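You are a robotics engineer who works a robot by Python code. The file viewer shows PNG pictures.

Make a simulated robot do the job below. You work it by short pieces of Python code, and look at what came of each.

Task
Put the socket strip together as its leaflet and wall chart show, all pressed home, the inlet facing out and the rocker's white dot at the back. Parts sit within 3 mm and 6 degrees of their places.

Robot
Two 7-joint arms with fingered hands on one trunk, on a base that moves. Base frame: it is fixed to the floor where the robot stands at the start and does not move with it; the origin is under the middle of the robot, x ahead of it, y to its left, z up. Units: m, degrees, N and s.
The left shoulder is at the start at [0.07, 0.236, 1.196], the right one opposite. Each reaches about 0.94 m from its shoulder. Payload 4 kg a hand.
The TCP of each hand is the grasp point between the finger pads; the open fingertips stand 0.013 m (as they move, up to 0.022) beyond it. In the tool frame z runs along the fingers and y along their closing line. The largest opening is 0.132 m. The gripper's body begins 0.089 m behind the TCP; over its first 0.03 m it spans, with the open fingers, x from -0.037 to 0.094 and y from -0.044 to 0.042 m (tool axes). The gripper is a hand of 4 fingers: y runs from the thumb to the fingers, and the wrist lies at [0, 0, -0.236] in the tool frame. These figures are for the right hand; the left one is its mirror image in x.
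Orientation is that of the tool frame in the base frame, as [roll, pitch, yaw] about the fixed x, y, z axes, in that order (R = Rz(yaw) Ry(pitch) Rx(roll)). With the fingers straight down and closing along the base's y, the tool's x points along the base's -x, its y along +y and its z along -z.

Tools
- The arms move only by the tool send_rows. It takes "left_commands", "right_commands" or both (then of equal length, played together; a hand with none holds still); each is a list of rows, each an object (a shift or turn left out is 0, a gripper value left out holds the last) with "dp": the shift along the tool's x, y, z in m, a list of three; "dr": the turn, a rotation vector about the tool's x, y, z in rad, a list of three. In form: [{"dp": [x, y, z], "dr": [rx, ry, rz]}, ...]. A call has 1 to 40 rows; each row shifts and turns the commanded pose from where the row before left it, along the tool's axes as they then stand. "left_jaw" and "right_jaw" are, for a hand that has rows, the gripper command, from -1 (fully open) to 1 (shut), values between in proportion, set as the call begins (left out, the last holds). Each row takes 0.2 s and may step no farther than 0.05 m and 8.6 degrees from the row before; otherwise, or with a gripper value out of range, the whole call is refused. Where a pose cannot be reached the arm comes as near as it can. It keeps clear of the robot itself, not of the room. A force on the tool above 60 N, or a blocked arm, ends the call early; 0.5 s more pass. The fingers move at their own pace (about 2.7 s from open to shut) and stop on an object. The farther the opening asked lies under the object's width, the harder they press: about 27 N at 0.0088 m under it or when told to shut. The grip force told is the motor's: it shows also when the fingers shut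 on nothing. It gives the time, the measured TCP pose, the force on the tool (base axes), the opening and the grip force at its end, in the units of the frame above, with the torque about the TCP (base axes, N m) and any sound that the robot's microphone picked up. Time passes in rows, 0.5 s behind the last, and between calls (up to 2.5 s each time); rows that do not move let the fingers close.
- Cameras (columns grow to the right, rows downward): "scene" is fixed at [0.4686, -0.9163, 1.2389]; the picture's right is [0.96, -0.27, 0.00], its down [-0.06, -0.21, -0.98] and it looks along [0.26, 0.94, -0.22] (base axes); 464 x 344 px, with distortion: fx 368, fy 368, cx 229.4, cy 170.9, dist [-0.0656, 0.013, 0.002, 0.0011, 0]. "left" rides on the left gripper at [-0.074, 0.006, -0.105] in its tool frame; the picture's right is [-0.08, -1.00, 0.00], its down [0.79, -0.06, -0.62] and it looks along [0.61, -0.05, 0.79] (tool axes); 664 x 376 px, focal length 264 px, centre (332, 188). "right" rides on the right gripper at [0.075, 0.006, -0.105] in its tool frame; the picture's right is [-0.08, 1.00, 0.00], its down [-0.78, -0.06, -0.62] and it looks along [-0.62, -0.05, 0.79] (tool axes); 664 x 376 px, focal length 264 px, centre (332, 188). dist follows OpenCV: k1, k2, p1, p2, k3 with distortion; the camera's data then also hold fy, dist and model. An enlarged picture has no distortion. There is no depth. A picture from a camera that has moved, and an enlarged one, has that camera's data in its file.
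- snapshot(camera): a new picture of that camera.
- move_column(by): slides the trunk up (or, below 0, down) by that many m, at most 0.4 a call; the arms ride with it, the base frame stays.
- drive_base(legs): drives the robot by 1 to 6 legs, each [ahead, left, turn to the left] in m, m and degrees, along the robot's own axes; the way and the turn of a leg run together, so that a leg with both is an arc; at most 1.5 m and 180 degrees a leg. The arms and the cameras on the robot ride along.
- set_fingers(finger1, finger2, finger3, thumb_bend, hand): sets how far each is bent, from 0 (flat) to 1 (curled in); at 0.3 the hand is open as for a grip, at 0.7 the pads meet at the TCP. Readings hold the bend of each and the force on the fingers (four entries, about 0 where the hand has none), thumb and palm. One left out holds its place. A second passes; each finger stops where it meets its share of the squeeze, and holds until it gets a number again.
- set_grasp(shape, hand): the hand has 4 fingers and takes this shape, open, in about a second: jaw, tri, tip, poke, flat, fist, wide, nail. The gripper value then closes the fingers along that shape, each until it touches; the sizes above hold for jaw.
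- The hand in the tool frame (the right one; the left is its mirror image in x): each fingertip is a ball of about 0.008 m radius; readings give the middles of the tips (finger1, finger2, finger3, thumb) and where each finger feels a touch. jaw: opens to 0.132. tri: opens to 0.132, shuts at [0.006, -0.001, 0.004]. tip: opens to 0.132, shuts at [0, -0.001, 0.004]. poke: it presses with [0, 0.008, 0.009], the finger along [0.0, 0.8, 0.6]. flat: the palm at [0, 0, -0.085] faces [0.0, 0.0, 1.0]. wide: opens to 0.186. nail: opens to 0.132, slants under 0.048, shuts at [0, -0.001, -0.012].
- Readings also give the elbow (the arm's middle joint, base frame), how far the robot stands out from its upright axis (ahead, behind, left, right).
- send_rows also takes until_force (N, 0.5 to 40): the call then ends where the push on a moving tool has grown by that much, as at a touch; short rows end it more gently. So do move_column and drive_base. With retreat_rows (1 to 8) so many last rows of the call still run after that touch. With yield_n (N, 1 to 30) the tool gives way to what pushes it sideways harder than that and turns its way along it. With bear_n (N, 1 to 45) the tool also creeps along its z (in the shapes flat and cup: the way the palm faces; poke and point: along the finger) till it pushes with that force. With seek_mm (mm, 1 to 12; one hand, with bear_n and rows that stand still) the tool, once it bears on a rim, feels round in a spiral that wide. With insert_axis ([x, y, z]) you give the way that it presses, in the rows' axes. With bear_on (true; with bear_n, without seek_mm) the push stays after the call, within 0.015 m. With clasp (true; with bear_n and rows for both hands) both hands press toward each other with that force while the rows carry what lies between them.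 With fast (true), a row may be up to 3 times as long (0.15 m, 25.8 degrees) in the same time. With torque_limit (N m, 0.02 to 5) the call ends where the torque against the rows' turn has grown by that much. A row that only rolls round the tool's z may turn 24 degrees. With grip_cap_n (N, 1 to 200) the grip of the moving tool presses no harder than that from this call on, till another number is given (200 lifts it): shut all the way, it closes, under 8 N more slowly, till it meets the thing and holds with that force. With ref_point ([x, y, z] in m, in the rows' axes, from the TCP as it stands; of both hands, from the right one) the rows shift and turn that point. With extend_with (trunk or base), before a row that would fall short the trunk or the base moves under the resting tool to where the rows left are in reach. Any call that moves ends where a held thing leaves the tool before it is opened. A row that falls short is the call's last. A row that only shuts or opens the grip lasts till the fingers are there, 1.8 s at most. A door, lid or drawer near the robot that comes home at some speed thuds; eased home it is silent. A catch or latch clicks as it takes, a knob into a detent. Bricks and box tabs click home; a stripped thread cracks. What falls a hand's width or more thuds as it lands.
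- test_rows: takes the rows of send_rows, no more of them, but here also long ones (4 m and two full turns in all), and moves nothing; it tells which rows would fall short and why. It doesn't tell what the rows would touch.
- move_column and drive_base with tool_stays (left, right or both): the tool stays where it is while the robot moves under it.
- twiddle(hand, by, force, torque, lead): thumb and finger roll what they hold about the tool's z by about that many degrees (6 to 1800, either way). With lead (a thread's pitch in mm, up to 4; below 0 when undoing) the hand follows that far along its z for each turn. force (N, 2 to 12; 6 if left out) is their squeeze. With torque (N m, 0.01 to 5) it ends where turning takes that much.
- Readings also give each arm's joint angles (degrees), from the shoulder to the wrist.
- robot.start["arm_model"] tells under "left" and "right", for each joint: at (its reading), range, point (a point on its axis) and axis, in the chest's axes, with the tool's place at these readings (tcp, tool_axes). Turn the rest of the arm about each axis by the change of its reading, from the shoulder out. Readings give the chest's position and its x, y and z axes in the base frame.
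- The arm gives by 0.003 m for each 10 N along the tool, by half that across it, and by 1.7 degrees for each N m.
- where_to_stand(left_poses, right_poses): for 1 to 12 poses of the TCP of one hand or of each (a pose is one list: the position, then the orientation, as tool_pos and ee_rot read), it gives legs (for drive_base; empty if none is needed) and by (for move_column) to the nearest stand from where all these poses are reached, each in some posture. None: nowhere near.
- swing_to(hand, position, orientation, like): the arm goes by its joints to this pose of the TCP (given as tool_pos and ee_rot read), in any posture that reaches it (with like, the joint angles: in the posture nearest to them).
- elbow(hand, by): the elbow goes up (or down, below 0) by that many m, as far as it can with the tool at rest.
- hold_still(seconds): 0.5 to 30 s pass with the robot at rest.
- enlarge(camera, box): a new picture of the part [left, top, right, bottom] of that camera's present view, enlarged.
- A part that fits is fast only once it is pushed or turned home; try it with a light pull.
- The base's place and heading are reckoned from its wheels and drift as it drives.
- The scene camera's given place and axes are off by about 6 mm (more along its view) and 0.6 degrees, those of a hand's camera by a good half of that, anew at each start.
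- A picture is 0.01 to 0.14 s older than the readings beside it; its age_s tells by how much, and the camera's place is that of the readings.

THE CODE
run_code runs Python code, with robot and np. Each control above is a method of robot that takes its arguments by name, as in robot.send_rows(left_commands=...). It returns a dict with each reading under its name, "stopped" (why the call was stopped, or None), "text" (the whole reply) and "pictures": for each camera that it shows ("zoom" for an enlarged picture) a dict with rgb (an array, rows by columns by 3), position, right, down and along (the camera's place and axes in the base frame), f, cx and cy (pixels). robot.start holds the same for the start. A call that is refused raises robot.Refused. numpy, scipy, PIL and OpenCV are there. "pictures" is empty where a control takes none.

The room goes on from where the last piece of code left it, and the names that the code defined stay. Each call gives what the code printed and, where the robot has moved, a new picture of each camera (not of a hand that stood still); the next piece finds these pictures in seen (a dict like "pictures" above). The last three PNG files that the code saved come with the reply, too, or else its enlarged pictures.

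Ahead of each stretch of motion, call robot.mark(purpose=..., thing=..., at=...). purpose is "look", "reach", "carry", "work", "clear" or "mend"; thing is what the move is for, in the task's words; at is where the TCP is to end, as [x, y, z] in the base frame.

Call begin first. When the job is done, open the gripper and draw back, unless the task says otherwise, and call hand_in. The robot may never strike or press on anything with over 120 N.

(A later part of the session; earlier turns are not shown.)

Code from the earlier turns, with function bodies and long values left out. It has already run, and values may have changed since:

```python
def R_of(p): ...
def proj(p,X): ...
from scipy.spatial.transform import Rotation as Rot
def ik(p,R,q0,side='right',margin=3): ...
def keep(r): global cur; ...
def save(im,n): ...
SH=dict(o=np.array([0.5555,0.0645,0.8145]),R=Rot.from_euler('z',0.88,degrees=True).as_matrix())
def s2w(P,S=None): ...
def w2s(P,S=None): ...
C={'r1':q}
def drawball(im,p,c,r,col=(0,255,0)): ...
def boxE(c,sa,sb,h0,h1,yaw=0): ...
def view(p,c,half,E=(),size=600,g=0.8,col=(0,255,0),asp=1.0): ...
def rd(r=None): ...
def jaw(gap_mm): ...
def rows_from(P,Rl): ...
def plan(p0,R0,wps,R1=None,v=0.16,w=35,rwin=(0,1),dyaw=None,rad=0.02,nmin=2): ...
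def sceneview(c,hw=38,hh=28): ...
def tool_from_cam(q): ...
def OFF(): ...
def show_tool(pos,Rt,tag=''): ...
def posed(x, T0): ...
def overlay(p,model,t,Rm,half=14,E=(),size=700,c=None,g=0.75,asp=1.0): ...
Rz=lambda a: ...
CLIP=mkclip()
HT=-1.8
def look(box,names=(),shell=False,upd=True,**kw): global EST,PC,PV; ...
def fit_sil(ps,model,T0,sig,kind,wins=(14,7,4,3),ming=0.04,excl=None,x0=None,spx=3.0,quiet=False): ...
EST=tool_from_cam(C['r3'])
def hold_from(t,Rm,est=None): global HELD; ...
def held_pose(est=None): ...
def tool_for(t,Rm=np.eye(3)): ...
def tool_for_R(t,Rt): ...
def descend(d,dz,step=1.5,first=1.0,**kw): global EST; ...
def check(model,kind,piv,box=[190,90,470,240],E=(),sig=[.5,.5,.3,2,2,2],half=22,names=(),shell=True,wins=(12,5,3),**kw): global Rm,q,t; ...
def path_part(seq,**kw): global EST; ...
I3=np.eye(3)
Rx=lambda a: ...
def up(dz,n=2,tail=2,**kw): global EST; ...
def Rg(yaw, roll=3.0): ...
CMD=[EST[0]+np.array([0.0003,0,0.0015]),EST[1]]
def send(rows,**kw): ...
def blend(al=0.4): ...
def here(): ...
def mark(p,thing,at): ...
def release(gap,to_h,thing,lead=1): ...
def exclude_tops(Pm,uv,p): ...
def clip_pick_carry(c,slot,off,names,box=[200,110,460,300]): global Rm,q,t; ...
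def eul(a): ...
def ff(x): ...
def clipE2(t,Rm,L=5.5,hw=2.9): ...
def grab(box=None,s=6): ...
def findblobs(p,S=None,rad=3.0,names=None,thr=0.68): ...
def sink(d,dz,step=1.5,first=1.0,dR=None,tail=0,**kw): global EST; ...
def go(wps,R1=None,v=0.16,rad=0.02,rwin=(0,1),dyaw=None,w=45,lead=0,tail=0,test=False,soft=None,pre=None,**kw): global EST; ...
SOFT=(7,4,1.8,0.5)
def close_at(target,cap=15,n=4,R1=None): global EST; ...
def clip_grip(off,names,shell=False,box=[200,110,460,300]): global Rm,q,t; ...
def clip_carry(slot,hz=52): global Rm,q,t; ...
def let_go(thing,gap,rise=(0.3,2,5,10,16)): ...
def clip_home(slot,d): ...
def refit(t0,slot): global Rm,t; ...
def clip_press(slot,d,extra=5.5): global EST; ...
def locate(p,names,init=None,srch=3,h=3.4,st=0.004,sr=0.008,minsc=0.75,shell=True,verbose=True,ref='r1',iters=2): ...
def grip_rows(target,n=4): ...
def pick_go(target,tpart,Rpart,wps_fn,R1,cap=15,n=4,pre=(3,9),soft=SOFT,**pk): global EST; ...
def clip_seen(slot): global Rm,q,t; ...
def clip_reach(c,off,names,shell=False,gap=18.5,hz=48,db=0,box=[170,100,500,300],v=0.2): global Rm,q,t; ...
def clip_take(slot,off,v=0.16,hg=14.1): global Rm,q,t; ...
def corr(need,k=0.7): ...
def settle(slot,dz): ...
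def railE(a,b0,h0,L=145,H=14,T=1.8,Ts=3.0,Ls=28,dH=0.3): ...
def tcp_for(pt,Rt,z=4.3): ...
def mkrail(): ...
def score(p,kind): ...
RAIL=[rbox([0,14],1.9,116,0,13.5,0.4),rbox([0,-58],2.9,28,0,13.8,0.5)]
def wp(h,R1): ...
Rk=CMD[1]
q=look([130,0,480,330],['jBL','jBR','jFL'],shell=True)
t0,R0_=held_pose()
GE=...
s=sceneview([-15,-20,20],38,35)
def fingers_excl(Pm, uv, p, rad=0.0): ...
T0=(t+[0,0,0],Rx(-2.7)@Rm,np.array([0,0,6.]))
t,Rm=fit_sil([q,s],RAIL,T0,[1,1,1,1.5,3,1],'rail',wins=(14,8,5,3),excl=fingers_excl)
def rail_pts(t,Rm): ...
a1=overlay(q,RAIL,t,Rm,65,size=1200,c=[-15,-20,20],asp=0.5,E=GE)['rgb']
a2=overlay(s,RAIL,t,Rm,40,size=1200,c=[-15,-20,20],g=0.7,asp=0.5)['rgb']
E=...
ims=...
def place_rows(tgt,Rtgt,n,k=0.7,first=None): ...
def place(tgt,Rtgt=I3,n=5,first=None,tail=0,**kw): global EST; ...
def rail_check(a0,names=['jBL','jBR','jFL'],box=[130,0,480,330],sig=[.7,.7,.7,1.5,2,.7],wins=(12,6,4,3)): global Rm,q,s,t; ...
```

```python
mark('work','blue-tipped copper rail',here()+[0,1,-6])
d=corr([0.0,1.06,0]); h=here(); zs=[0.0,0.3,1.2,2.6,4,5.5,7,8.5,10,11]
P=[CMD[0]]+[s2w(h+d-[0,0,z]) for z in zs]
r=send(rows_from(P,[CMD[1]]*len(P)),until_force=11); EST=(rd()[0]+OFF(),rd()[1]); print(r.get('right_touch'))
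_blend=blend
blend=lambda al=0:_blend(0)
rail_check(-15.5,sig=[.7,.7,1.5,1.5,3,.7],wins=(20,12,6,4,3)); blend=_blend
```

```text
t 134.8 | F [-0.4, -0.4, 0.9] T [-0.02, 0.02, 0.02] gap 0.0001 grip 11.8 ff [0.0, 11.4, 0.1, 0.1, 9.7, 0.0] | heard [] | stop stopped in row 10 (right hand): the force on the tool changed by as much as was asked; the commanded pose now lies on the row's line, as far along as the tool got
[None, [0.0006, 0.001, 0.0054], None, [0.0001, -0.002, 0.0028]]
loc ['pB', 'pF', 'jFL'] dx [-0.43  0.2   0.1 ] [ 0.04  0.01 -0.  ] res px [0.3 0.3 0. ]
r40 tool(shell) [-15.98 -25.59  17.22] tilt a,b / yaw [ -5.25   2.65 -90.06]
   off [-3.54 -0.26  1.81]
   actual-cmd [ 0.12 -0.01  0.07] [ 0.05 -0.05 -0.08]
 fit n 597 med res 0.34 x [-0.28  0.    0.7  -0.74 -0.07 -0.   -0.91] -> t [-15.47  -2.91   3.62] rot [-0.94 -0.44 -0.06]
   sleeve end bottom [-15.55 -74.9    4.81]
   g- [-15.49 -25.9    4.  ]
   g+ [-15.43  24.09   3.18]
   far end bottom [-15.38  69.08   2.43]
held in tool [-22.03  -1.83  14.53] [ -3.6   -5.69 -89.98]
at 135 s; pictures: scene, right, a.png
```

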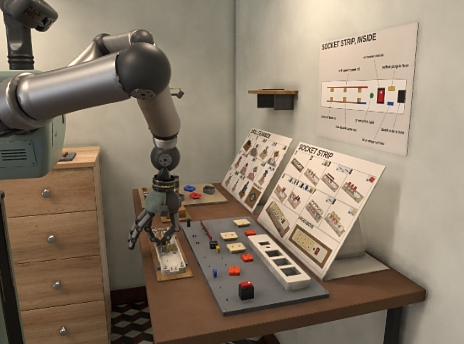

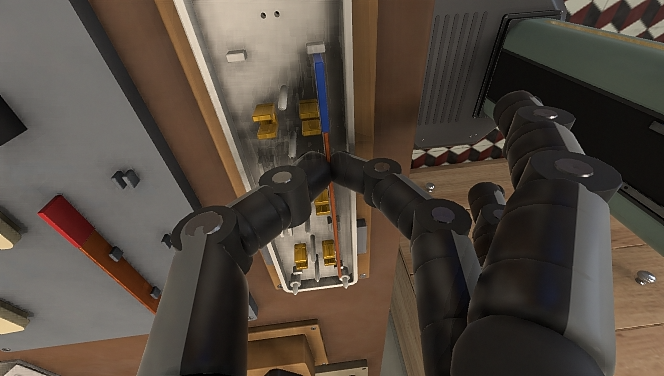

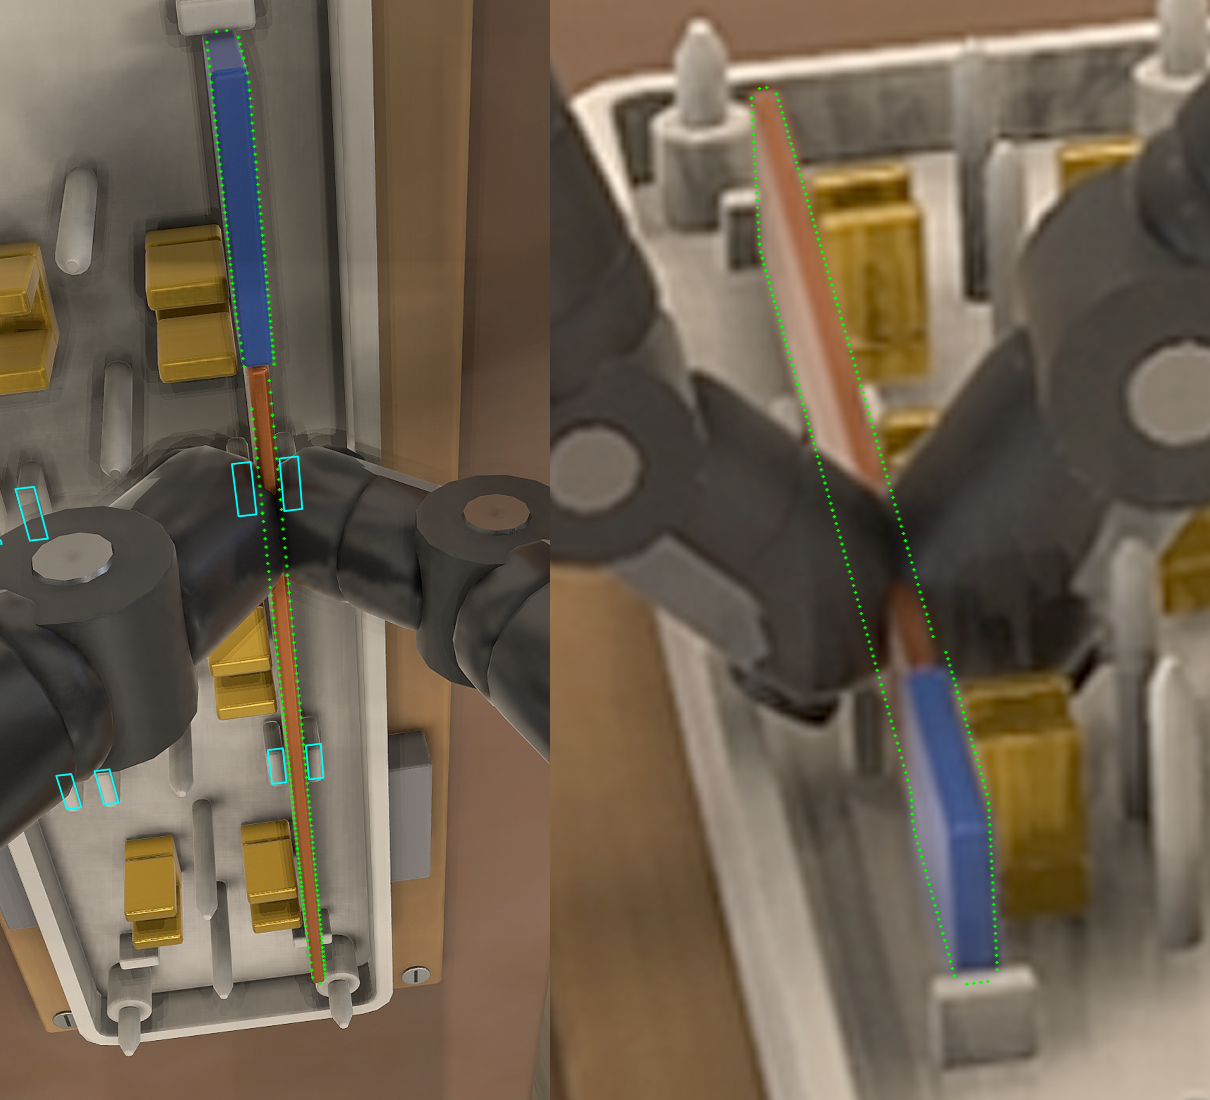

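```python
E=boxE([-15.4,-76.2],7,2.4,6,6)
a1=overlay(q,RAIL,t,Rm,9,size=700,c=[-15.5,-73,6],E=E)['rgb']; a2=view(q,[-15.5,-73,6],9,size=700)['rgb']; a3=view(q,[-15.5,70,8],14,size=700)['rgb']; save(np.hstack([a1,a2,a3])[:,:2000],'a.png')
print(cur['right_fingertips'],cur['right_finger forces'])
```

```text
[[0.0227, 0.0782, 0.003], [0.0004, 0.0053, 0.004], [-0.0225, 0.0783, 0.0027], [-0.0001, -0.0079, 0.0032]] [0.0, 11.4, 0.1, 0.1, 9.7, 0.0]
at 135 s; pictures: a.png
```

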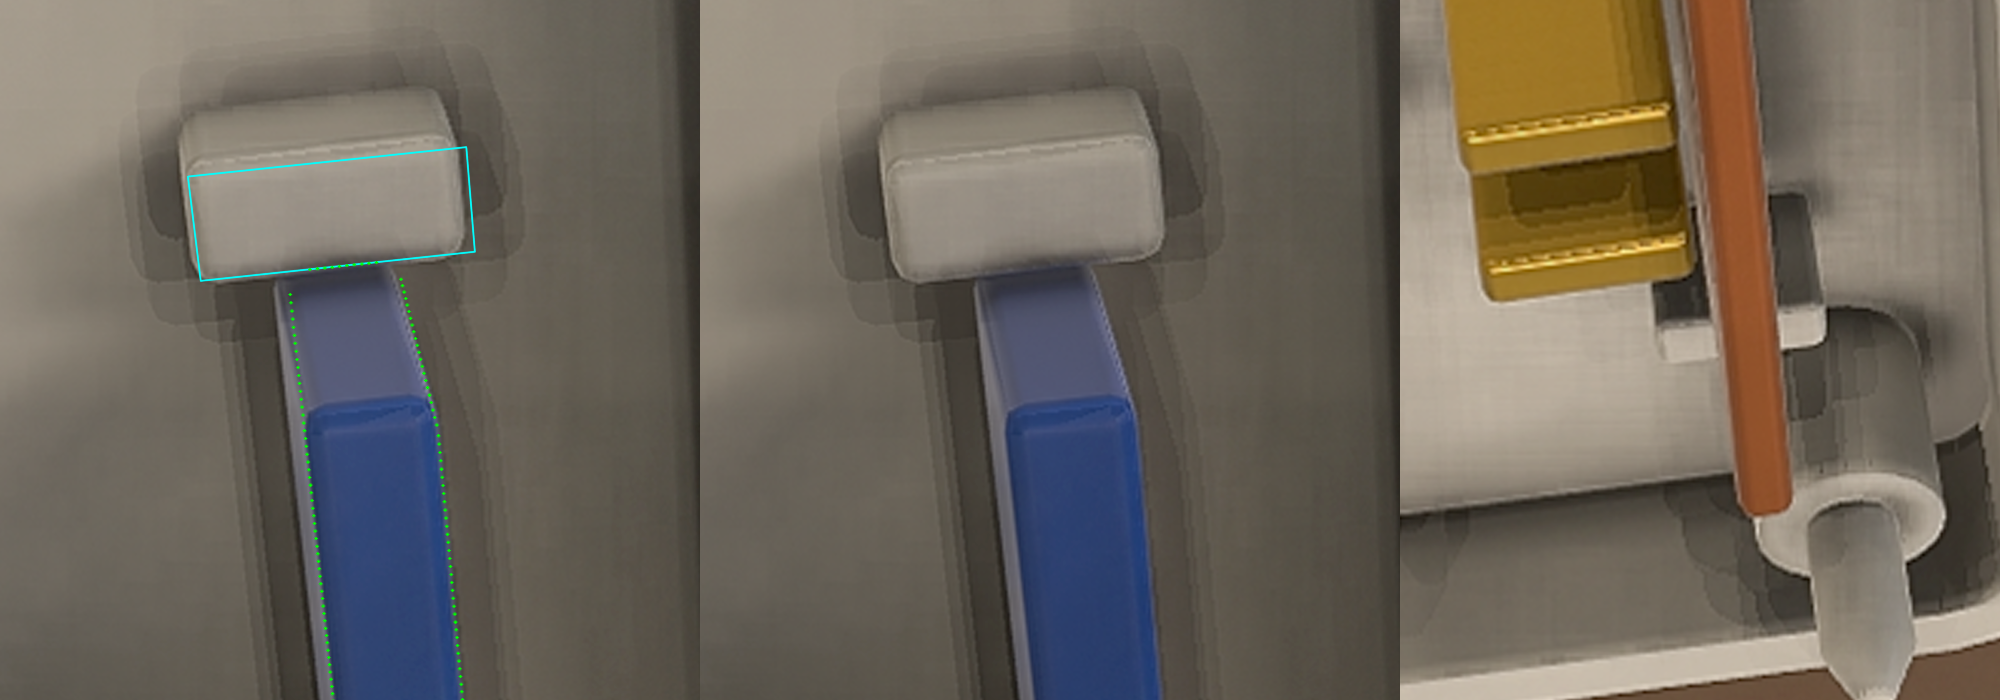

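```python
CMD[0]=EST[0].copy(); CMD[1]=EST[1].copy()
r=let_go('blue-tipped copper rail',6.5,rise=(0.2,2.5,7,14,22))
s=sceneview([-15,-10,10],30,35); t,Rm=fit_sil([s],RAIL,(t,Rm,np.array([0,0,6.])),[.3,.3,2,2,2,.3],'rail',wins=(8,5,3)); rail_pts(t,Rm)
save(overlay(s,RAIL,t,Rm,45,size=900,c=[-10,-10,8],g=0.7)['rgb'],'a.png')
R90=Rg(90,5.7); g=tcp_for([129,31.5,10.0],R90); g2=tcp_for([15.5,-24.5,13],R90); h=here()
rows=plan(CMD[0],CMD[1],[s2w([h[0],h[1],55]),s2w([g[0],g[1],55]),s2w(g)],R90,dyaw=-180,rwin=(0.05,0.85),w=60)
print(len(rows),robot.test_rows(right_commands=rows)['text'])
rows2=rows+rows_from([s2w(g),s2w(g+[0,0,40]),s2w([g2[0],g2[1],55]),s2w(g2)],[R90]*4)
print(len(rows2),robot.test_rows(right_commands=rows2)['text'])
```

```text
t 136.8 | F [-0.1, -0.3, 0.7] T [-0.01, 0.02, 0.03] gap 0.0066 grip 0.0 ff [0.0, 0.1, 0.1, 0.1, 0.0, 0.1] | heard [] | stop None
 fit n 56 med res 0.93 x [ 0.24 -0.01  1.35  0.6  -0.66  0.01 -2.47] -> t [-15.15  -2.85   4.97] rot [-0.34 -1.1  -0.05]
   sleeve end bottom [-15.23 -74.85   5.41]
   g- [-15.18 -25.85   5.11]
   g+ [-15.13  24.15   4.81]
   far end bottom [-15.08  69.15   4.54]
Traceback (most recent call last):
  File "code71", line 8, in <module>
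    print(len(rows),robot.test_rows(right_commands=rows)['text'])
                    ~~~~~~~~~~~~~~~^^^^^^^^^^^^^^^^^^^^^
Refused: the rows must be a list of 1 to 40 entries
at 137 s; pictures: scene, right, a.png
```

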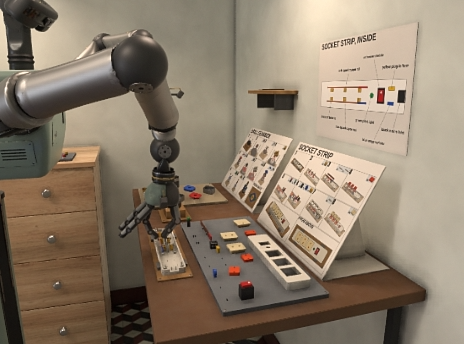

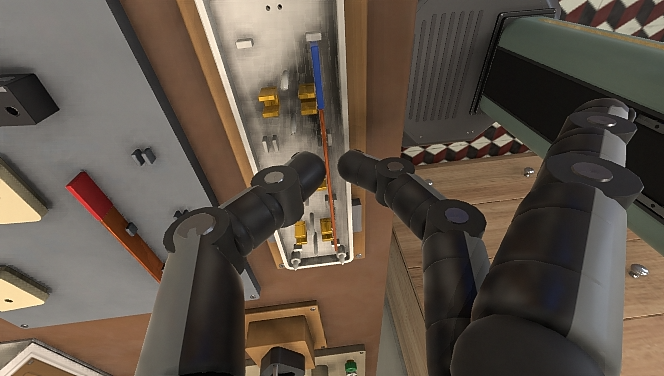

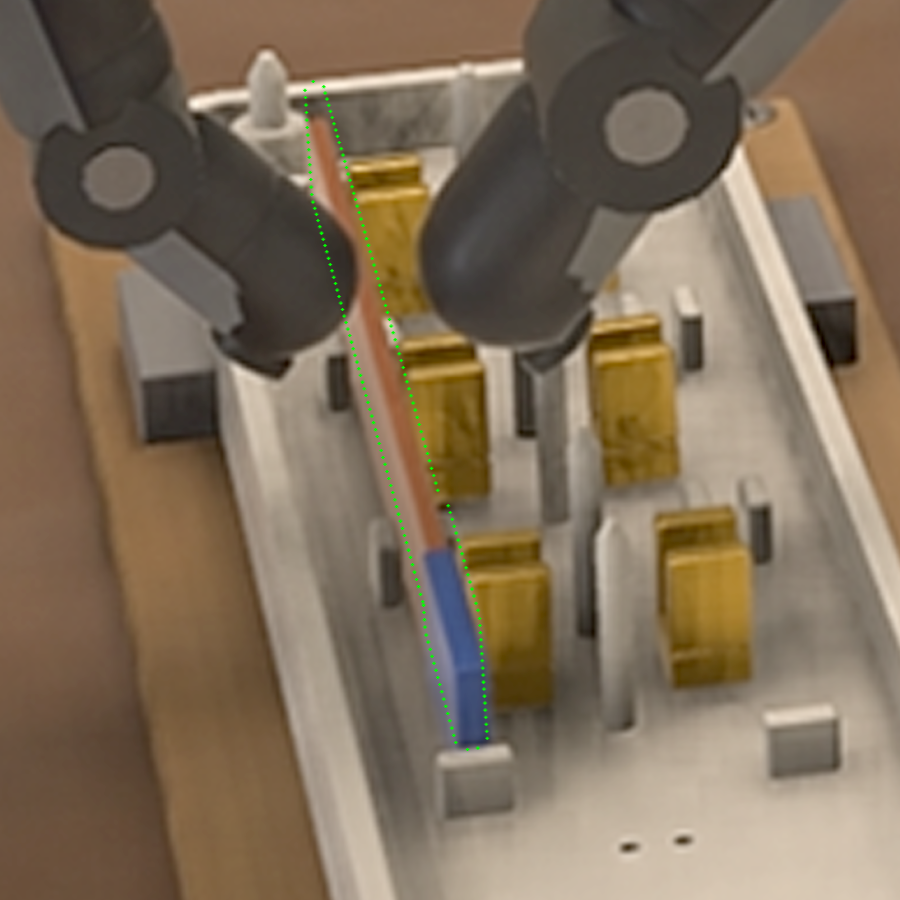

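```python
EST=(rd()[0]+OFF(),rd()[1])
q=look([130,0,480,330],['jBL','jBR','jFL'],shell=True); blend(0.5)
t,Rm=fit_sil([q,s],RAIL,(np.array([-15.4,-2.5,1.0]),I3,np.array([0,0,6.])),[.5,.7,2,2,2,.3],'rail',wins=(12,8,5,3),excl=fingers_excl); rail_pts(t,Rm)
a1=overlay(q,RAIL,t,Rm,75,size=1100,c=[-15,-20,12],asp=0.5,E=GE)['rgb']; a2=overlay(s,RAIL,t,Rm,40,size=1100,c=[-15,-15,8],g=0.7,asp=0.6)['rgb']; save(np.hstack([a1,a2]),'a.png')
h=here(); P=[CMD[0],s2w([h[0],h[1],55]),s2w([40,-10,55]),s2w([90,10,55]),s2w([g[0],g[1],55]),s2w(g),s2w(g+[0,0,40]),s2w([70,0,55]),s2w([g2[0],g2[1],55]),s2w(g2)]
Rl=[CMD[1],CMD[1],Rg(210,5),Rg(150,5),R90]+[R90]*5
print(robot.test_rows(right_commands=rows_from(P,Rl))['text'])
print(cur['right_joint angles'],cur['chest position'])
for nm,pp in(('pick',g),('place',g2),('over',g2+[0,0,40])):
    qq,e=ik(s2w(pp)-OFF()-np.array(cur['chest position']),R90,np.array([106,30,-124,115,-63,5,165.]),margin=0.5); print(nm,qq.round(),round(e,2))
```

```text
loc ['pB', 'pF', 'jFL'] dx [-0.31 -0.19 -0.14] [-0.    0.02 -0.  ] res px [0.1 0.1 0. ]
r41 tool(shell) [-16.08 -25.51  38.12] tilt a,b / yaw [ -5.23   2.58 -90.12]
   off [-3.69 -0.8   1.64]
   actual-cmd [-0.1   0.09 -1.1 ] [-0.08 -0.02 -0.06]
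 fit n 565 med res 0.35 x [ 0.28 -0.21 -0.19 -0.38 -0.64 -0.01 -0.27] -> t [-15.06  -2.75   0.81] rot [-0.38 -0.64 -0.01]
   sleeve end bottom [-15.08 -74.75   1.28]
   g- [-15.06 -25.75   0.96]
   g+ [-15.05  24.25   0.63]
   far end bottom [-15.04  69.25   0.33]
right hand would fall short: row 8 (row 8: joint 5, 7 at its end (1 is at the shoulder); short by 0.009 m and 0.0 degrees; another posture of the arm reaches the last pose; with extend_with the robot looks for a place from which the rows are in reach)
right fingertips at the last pose, as now bent (base frame): [[0.673, 0.066, 0.85], [0.587, 0.041, 0.826], [0.676, 0.02, 0.851], [0.564, 0.041, 0.826]]
[109.5, 37.7, -121.8, 125.6, -63.4, 6.9, -6.9] [0.1518, 0.2038, 1.1996]
pick [ 104.   21. -122.   99.  -60.    3.  166.] 0.0
place [ 85.  41. -96. 124. -83. -14. 171.] 0.93
over [ 92.  42. -96. 126. -83.  -7. 171.] 8.46
at 137 s; pictures: scene, a.png
```

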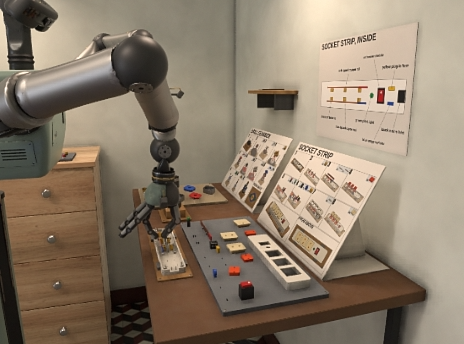

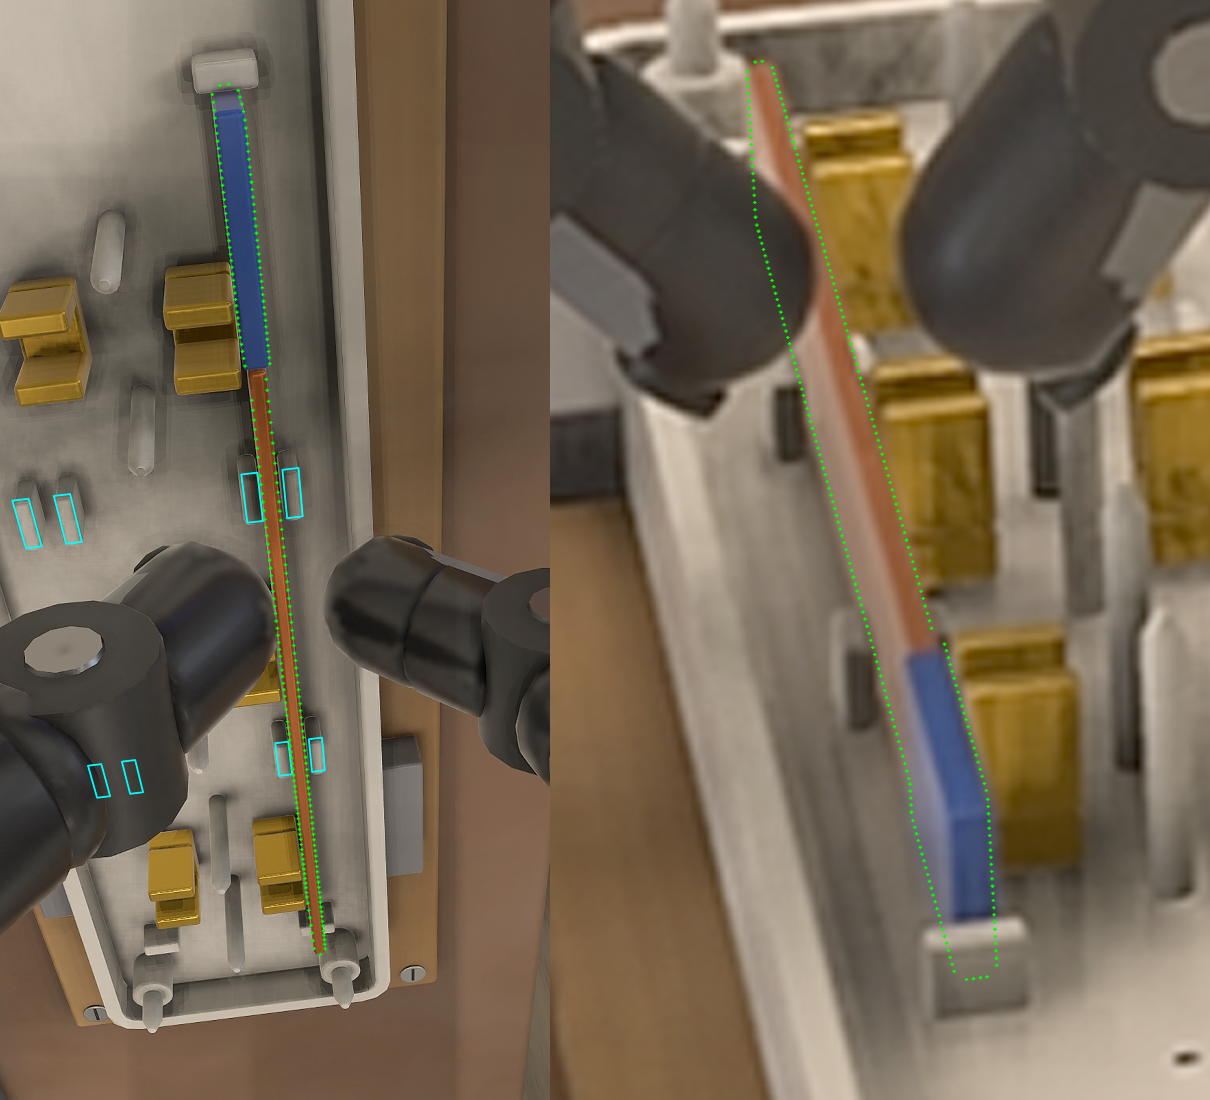

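```python
Rr=Rg(270,5.7); g=tcp_for([128.9,31.3,10.1],Rr); h=here()
mark('reach','red-tipped copper rail',g)
r=go([(h[0],h[1],50),(g[0],g[1],50),g],Rr,rwin=(0.1,0.7),soft=SOFT,right_jaw=jaw(12.5))
q=look([60,0,520,330],['Ia','Ib','S3a','S3b','F2a','F2b','F3a','F3b','jBL','tFL'],shell=False); blend(0.5)
s=sceneview([129,40,10],38,30)
t,Rm=fit_sil([q],RAIL,(np.array([129,54,HT]),I3,np.array([0,-22,6.])),[1,1,.1,.01,1,1],'rail',wins=(10,5,3))
a1=overlay(q,RAIL,t,Rm,60,size=900,c=[129,35,6],asp=0.6)['rgb']; w=view(s,[129,35,12],35,size=900,asp=1.1,g=0.6); pos,Rt=EST
for j,rr in((1,0.0081),(3,0.0097)): drawball(w['rgb'],w,pos+Rt@np.array(cur['right_fingertips'][j]),rr); print(w2s(pos+Rt@np.array(cur['right_fingertips'][j])).round(1))
save(np.hstack([a1,w['rgb']]),'a.png')
```

```text
t 139.8 | F [-0.5, -0.1, 0.1] T [-0.03, 0.05, 0.03] gap 0.013 grip 0.1 ff [0.0, 0.0, 0.0, 0.0, 0.0, 0.0] | heard [] | stop None
rep tool(shell) [129.14  31.6   15.68] tilt a,b / yaw [ -5.7    0.   -89.68]
loc ['F2a', 'F2b', 'F3a', 'F3b'] dx [ 0.05 -0.41  0.4 ] [ 0.02 -0.08  0.02] res px [0.2 0.3 0.  0.1]
r42 tool(shell) [128.31  32.6   14.64] tilt a,b / yaw [ -5.76   0.06 -89.62]
   off [-4.14 -0.65  1.26]
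   actual-cmd [-1.02  1.3   0.26] [0.06 0.06 0.38]
 fit n 677 med res 0.31 x [-0.05 -0.2   0.01 -0.   -1.69 -0.   -2.4 ] -> t [129.13  53.8   -1.79] rot [-0.   -1.69 -0.  ]
[113.1  32.7  10.3]
[141.8  32.   10.4]
at 140 s; pictures: scene, right, a.png
```

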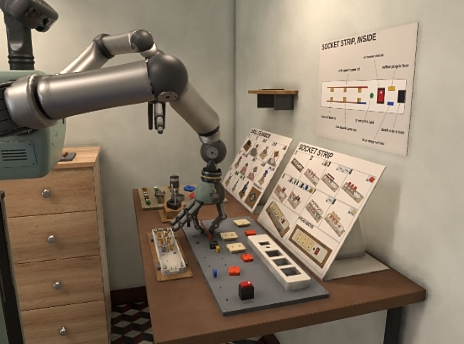

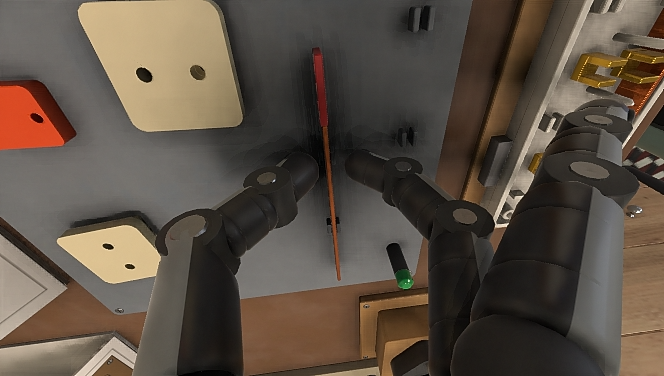

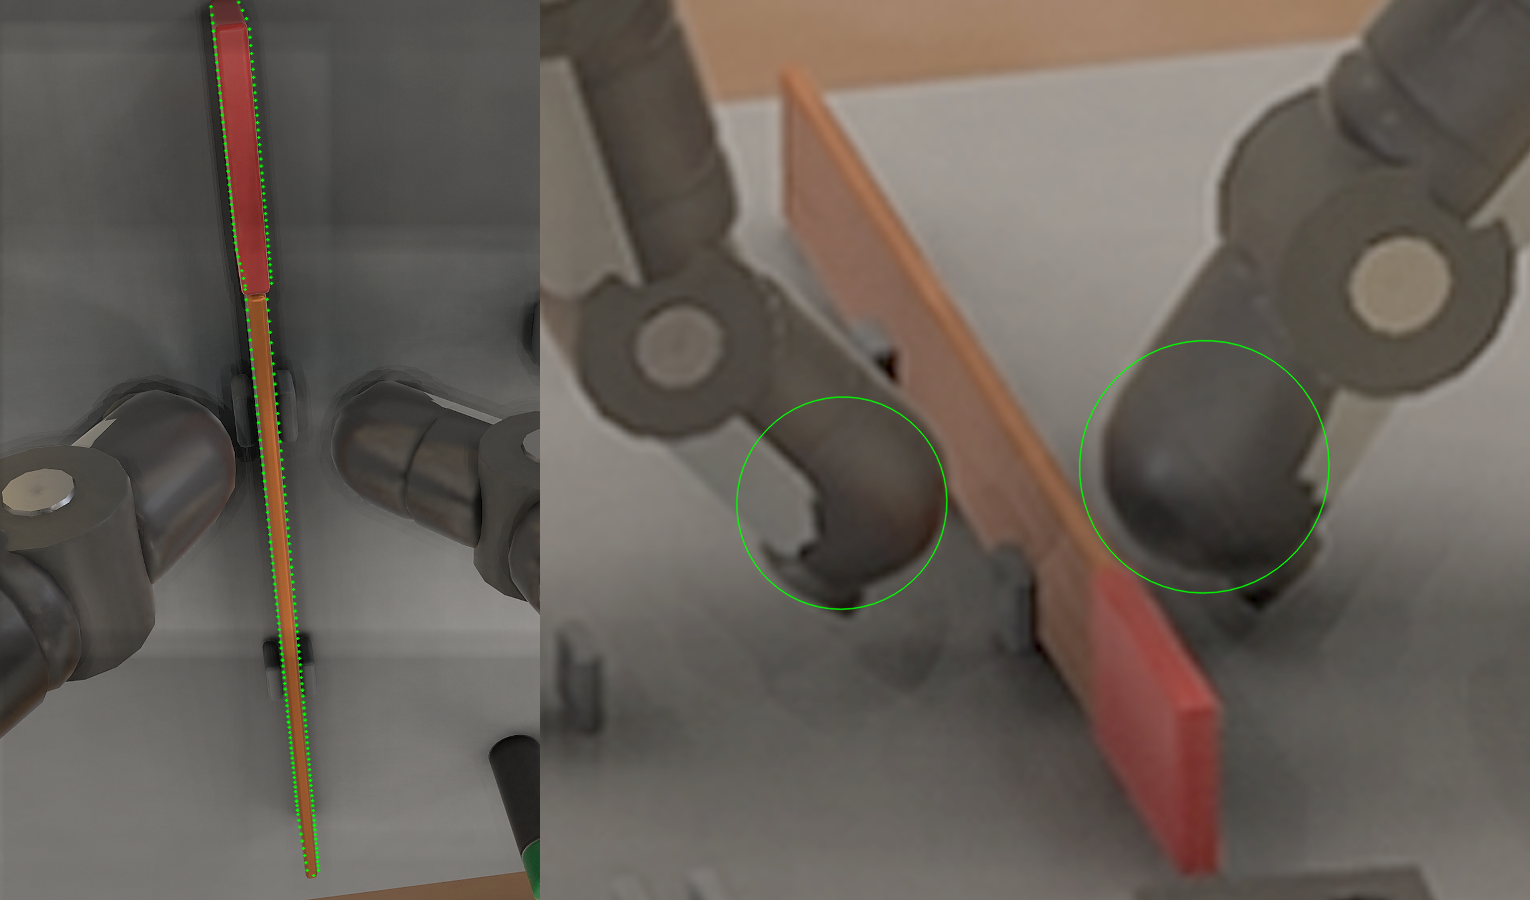

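```python
mark('carry','red-tipped copper rail',[15,-24,20])
Rk=SH['R']@Rx(2.7)@SH['R'].T@Rg(270,5.7)@Rz(-0.1)
def wp(h,R1):
    global HELD
    HELD=(HELD[0]+np.array([0.0006,-0.0008,-0.0003]),HELD[1]@Rx(-2.7)); goal=tool_for_R([16.2,-2,16.5],R1); return [(h[0],h[1],56),(goal[0],goal[1],56),goal]
r=pick_go([129.2,32,14.2],t,I3,wp,Rk,cap=12,rwin=(0.3,0.8))
rail_check(15.5,sig=[1,1,1,2,3,1],wins=(25,14,8,4,3))
```

```text
held in tool [-21.78  -1.68  15.93] [ -0.02  -5.76 -90.38]
t 144.3 | F [0.8, 1.0, -0.5] T [0.01, 0.0, 0.01] gap 0.0 grip 12.4 ff [0.0, 9.7, 0.0, 0.0, 9.8, 0.0] | heard [] | stop None
rep tool(shell) [ 16.08 -23.28  30.77] tilt a,b / yaw [ -5.6    2.8  -89.78]
  touch [None, [-0.0002, 0.0005, 0.0042], None, [0.0003, -0.0029, 0.0037]] [0.15, 0.71, 0.26, 0.7]
loc ['jBL'] dx [-0.21 -0.06  0.01] [-0.01  0.02 -0.01] res px [0.]
r43 tool(shell) [ 15.78 -22.96  30.45] tilt a,b / yaw [ -5.58   2.81 -89.73]
   off [-3.63 -0.59  1.59]
   actual-cmd [ 0.46  0.95 -0.82] [ 0.1  -0.12  0.17]
 fit n 612 med res 0.42 x [-0.55 -0.45  0.58 -0.21  0.22  0.23 -0.7 ] -> t [15.95 -1.51 16.22] rot [-0.17  0.05  0.12]
   sleeve end bottom [ 16.1  -73.51  16.43]
   g- [ 16.   -24.51  16.29]
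   g+ [15.9  25.49 16.14]
   far end bottom [15.8  70.48 16.01]
held in tool [-20.72  -1.75  15.17] [ -2.96  -5.53 -90.16]
at 144 s; pictures: scene, right, a.png
```

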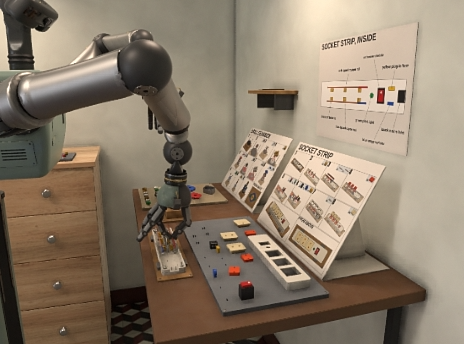

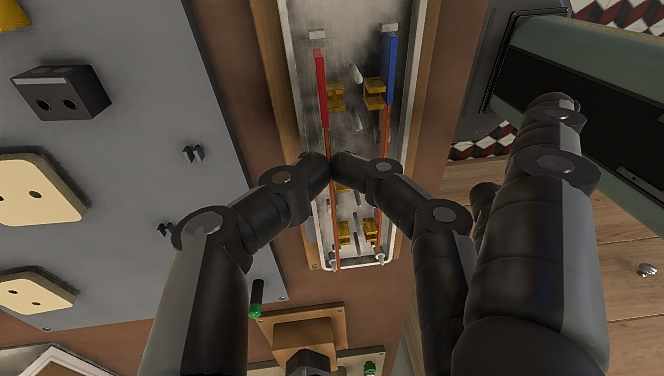

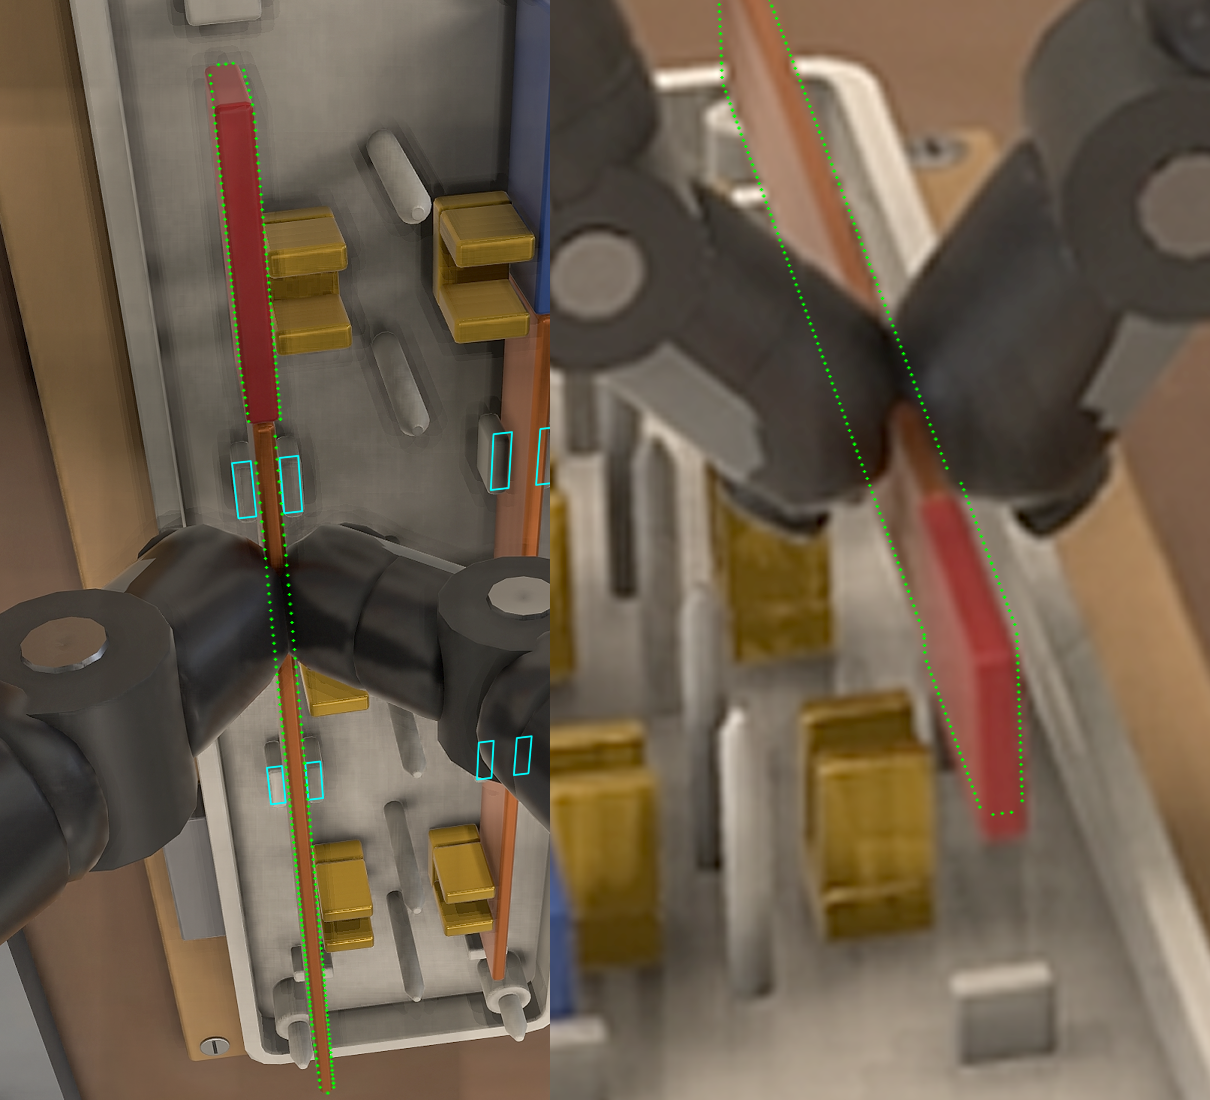

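```python
def upsample(p,c,half,size=900,asp=1.0):
    w=view(p,c,half,size=size,g=1.0,asp=asp); return w
def shift_model(model,t_,R_=I3): return [(P@R_.T+np.array(t_,float),r) for P,r in model]
def relocate(q,model,kind,sig=[.7,.7,.7,.1,.1,.1],piv=(0,0,7),wins=(10,6,4,3),excl=None):
    global EST
    t_,R_=fit_sil([q],model,(np.zeros(3),I3,np.array(piv,float)),sig,kind,wins=wins,excl=excl)
    # the model appears at (t_,R_): move the camera by the inverse
    q2=dict(q); c=w2s(q['position']); q2['position']=s2w(R_.T@(c-t_)); Rw=SH['R']@R_.T@SH['R'].T
    q2['right'],q2['down'],q2['along']=R_of(q)@Rw.T; EST=tool_from_cam(q2); show_tool(*EST,'reloc'); return q2
SEAT=sum([shift_model(CLIP,[a,b,0.1]) for a in(9.5,-9.5) for b in(50,-50)],[])
q=relocate(q,SEAT,'gold',excl=fingers_excl)
s=sceneview([15,-10,22],30,42); su=upsample(s,[15.5,-10,24],48,size=900,asp=0.6)
t0,R0_=held_pose(); t,Rm=fit_sil([q,su],RAIL,(t0,R0_,np.array([0,-22,11.])),[1,1,1,2,3,1],'rail',wins=(20,12,6,4,3),excl=fingers_excl,ming=0.015); rail_pts(t,Rm); hold_from(t,Rm)
a1=overlay(q,RAIL,t,Rm,65,size=1100,c=[15,-20,12],asp=0.5,E=GE)['rgb']; a2=overlay(s,RAIL,t,Rm,48,size=1100,c=[15,-10,24],g=0.7,asp=0.6)['rgb']; save(np.hstack([a1,a2]),'a.png')
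```

```text
fit n 255 med res 0.51 x [ 0.1   0.21  0.26  0.03 -0.03  0.05  0.62] -> t [0.1  0.21 0.26] rot [ 0.03 -0.03  0.05]
reloc tool(shell) [ 15.68 -23.16  30.2 ] tilt a,b / yaw [ -5.6    2.78 -89.78]
 fit n 743 med res 0.44 x [-0.   -0.07  0.28  0.83 -0.19 -0.03 -1.01] -> t [15.9  -1.65 16.55] rot [ 0.63 -0.11  0.04]
   sleeve end bottom [ 15.95 -73.64  15.76]
   g- [ 15.92 -24.64  16.3 ]
   g+ [15.88 25.35 16.85]
   far end bottom [15.85 70.35 17.35]
held in tool [-20.83  -1.74  14.57] [ -2.13  -5.73 -90.18]
at 144 s; pictures: a.png
```

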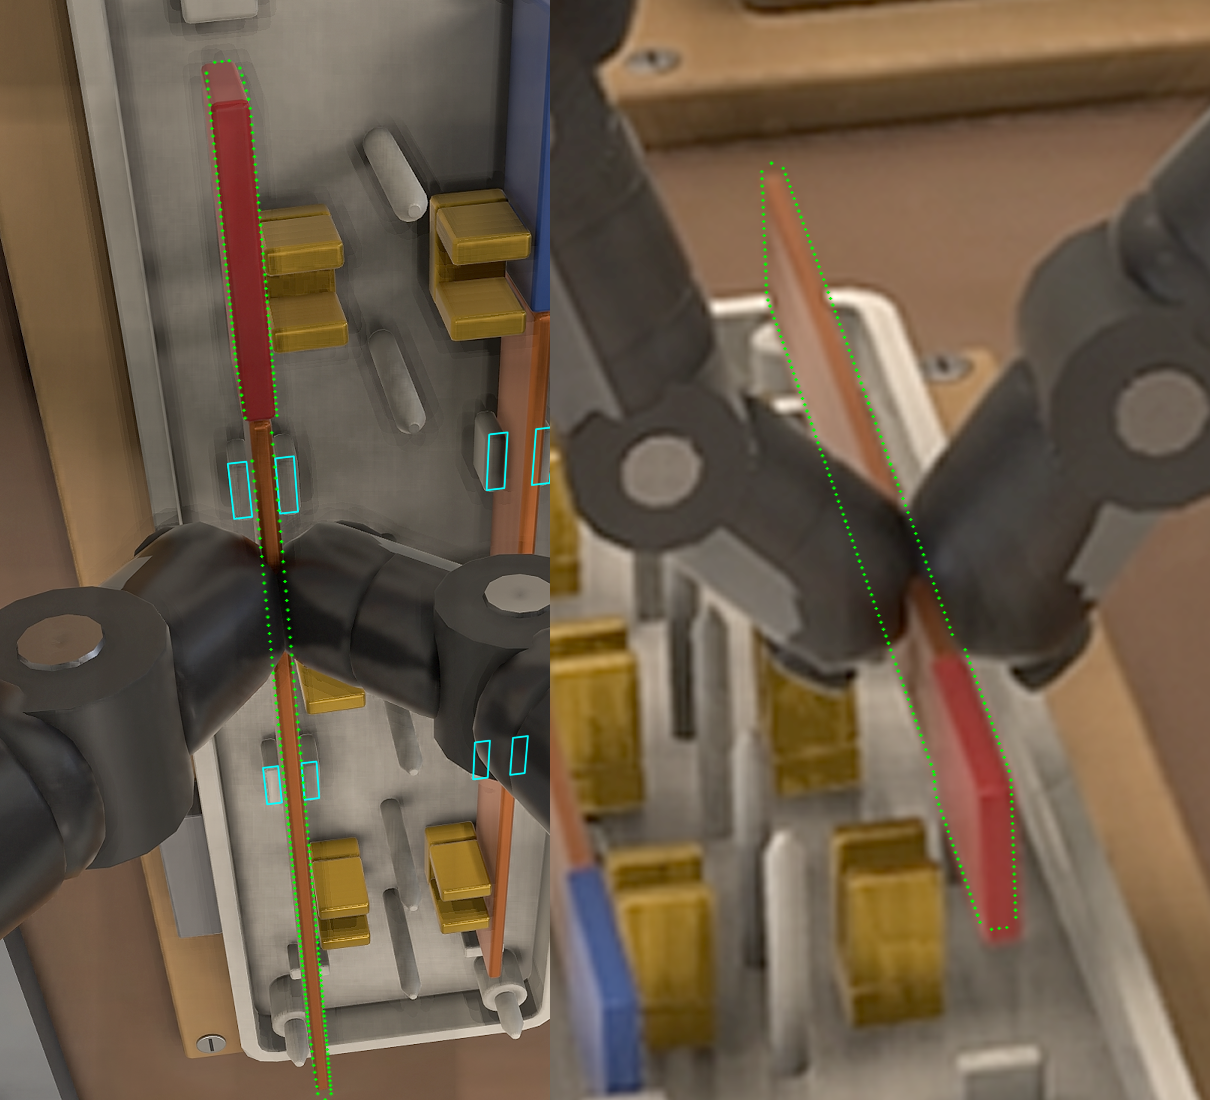

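```python
mark('work','red-tipped copper rail',here()+[0,0,-11])
d=corr([-0.35,-0.35,0]); print(d); h=here(); zs=[1,3,5.5,7.5,9,10.2,11.4,12.6,13.6]
P=[CMD[0]]+[s2w(h+d-[0,0,z]) for z in zs]
r=send(rows_from(P,[CMD[1]]*len(P)),until_force=10); EST=(rd()[0]+OFF(),rd()[1]); print(r.get('right_touch'),r['right_fingertips'])
q=look([130,0,480,330],['jBL','jFL'],shell=True,upd=False); q=relocate(q,SEAT,'gold',excl=fingers_excl)
s=sceneview([15,-10,15],30,42); su=upsample(s,[15.5,-10,14],48,size=900,asp=0.6)
t0,R0_=held_pose(); t,Rm=fit_sil([q,su],RAIL,(t0,R0_,np.array([0,-22,11.])),[1,1,1,2,3,1],'rail',wins=(20,12,6,4,3),excl=fingers_excl,ming=0.015); rail_pts(t,Rm)
a1=overlay(q,RAIL,t,Rm,65,size=1100,c=[15,-20,12],asp=0.5,E=GE)['rgb']; a2=overlay(s,RAIL,t,Rm,48,size=1100,c=[15,-10,14],g=0.7,asp=0.6)['rgb']; save(np.hstack([a1,a2]),'a.png')
```

```text
[-0.2303 -0.0955  0.    ]
t 146.6 | F [-0.1, -0.3, 9.3] T [0.0, 0.0, -0.03] gap 0.0 grip 11.8 ff [0.1, 12.5, 0.1, 0.0, 13.4, 0.0] | heard [] | stop None
[None, [-0.0013, 0.001, 0.0033], None, [-0.0004, -0.0018, 0.0043]] [[0.023, 0.0887, -0.0005], [0.0004, 0.0068, 0.005], [-0.0236, 0.0788, 0.0031], [-0.0002, -0.0075, 0.0011]]
loc ['jBL'] dx [ 0.31  0.2  -0.05] [ 0.02 -0.02  0.01] res px [0.]
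r44 tool(shell) [ 14.71 -22.93  21.11] tilt a,b / yaw [ -5.45   2.85 -89.71]
   off [-4.2  -0.35  1.9 ]
 fit n 225 med res 0.60 x [ 0.13  0.39  0.16 -0.01 -0.01  0.13  0.91] -> t [0.13 0.39 0.16] rot [-0.01 -0.01  0.13]
reloc tool(shell) [ 14.53 -23.36  20.94] tilt a,b / yaw [ -5.45   2.86 -89.84]
 fit n 621 med res 0.36 x [-0.74  0.04  2.44 -1.14 -0.98 -0.06 -3.29] -> t [14.29 -2.    9.33] rot [-0.42 -1.25 -0.08]
   sleeve end bottom [ 14.18 -74.     9.86]
   g- [ 14.25 -25.     9.5 ]
   g+ [14.33 25.    9.13]
   far end bottom [14.4  69.99  8.8 ]
at 147 s; pictures: scene, right, a.png
```

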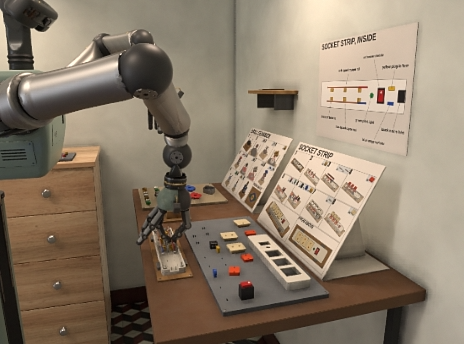

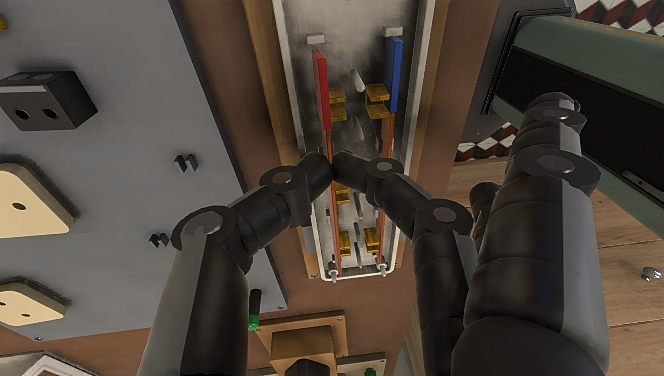

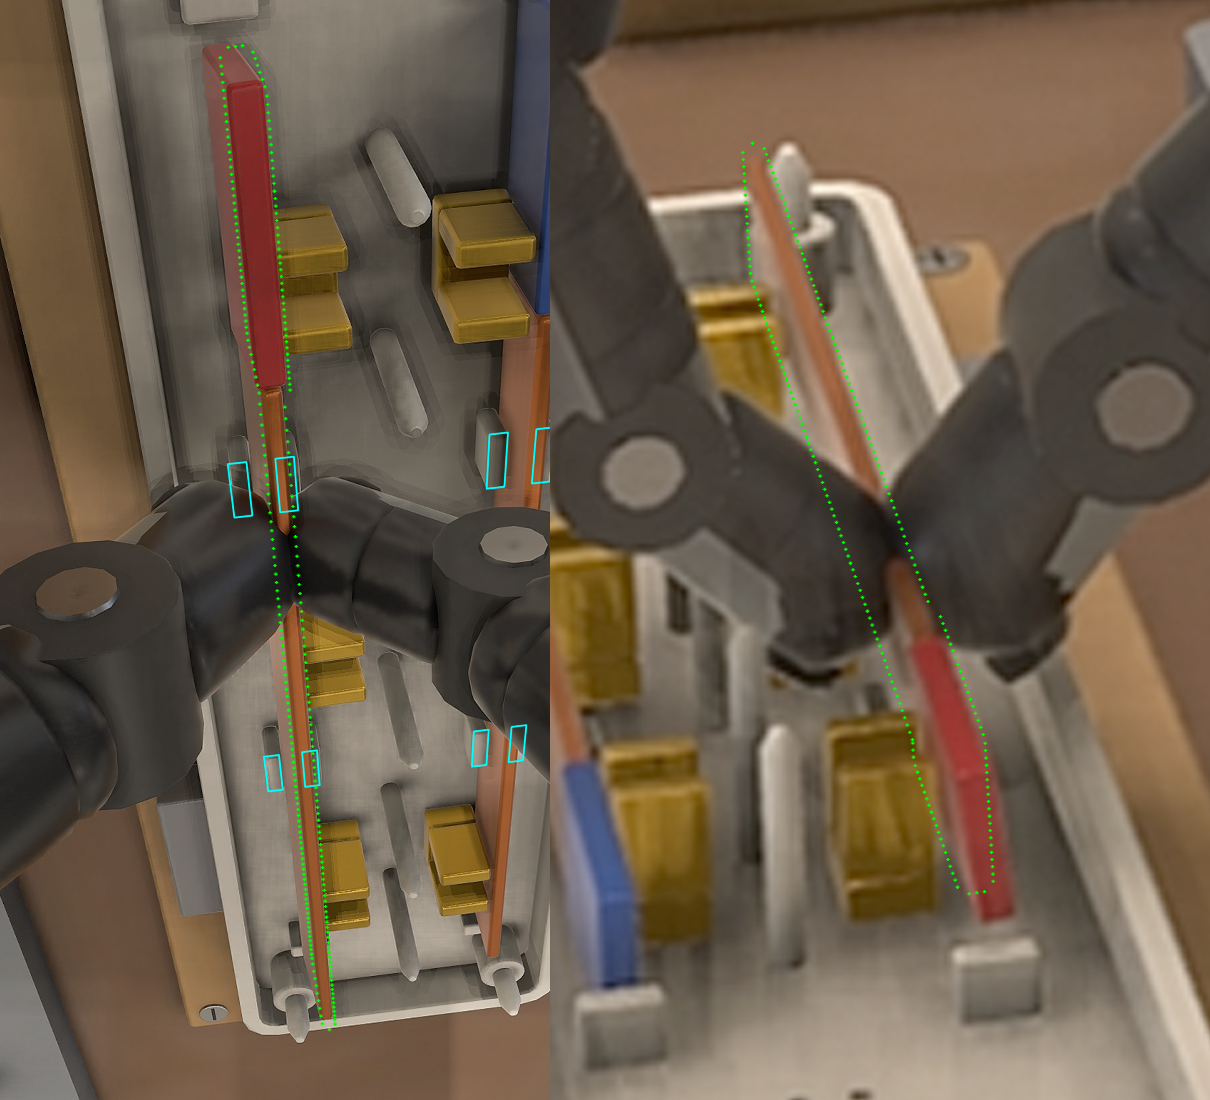

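```python
Ry=lambda a:Rot.from_euler('y',a,degrees=True).as_matrix()
t,Rm=fit_sil([q,su],RAIL,(np.array([15.9,-2,7.3]),Ry(-7),np.array([0,-22,11.])),[1,1,1,2,4,1],'rail',wins=(10,6,4,3),excl=fingers_excl,ming=0.015); rail_pts(t,Rm)
GE=[]
for b in(25,-25):
    for a in(12.7,18.3,-12.7,-18.3): GE+=boxE([a,b],2.2,7.6,6.5,6.5)
a1=overlay(q,RAIL,t,Rm,14,size=700,c=[15,-32,8],E=GE)['rgb']; a2=overlay(q,RAIL,t,Rm,14,size=700,c=[15,25,8],E=GE)['rgb']; a3=overlay(s,RAIL,t,Rm,25,size=700,c=[15,-50,12],g=0.7,asp=0.7,E=GE)['rgb']
b1=view(q,[15,-32,8],14,size=700)['rgb']; b2=view(q,[15,25,8],14,size=700)['rgb']; b3=view(s,[15,-50,12],25,size=700,g=0.7,asp=0.7)['rgb']
save(np.vstack([np.hstack([a1,a2,a3]),np.hstack([b1,b2,b3])]),'a.png')
pos,Rt=EST
for j in(1,3): print(w2s(pos+Rt@np.array(cur['right_fingertips'][j])).round(1),w2s(pos+Rt@np.array(cur['right_touch'][j])).round(1))
```

```text
fit n 681 med res 0.57 x [-0.13  0.12  0.48 -0.85 -0.63 -0.1   0.29] -> t [15.93 -2.05  7.47] rot [-0.86 -7.63  0.01]
   sleeve end bottom [ 15.8  -74.04   8.54]
   g- [ 15.89 -25.05   7.81]
   g+ [15.98 24.95  7.07]
   far end bottom [16.05 69.94  6.4 ]
[  7.3 -23.6  16.6] [ 13.2 -21.9  17.8]
[ 21.9 -23.   19.1] [ 15.9 -22.7  16.5]
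at 147 s; pictures: a.png
```

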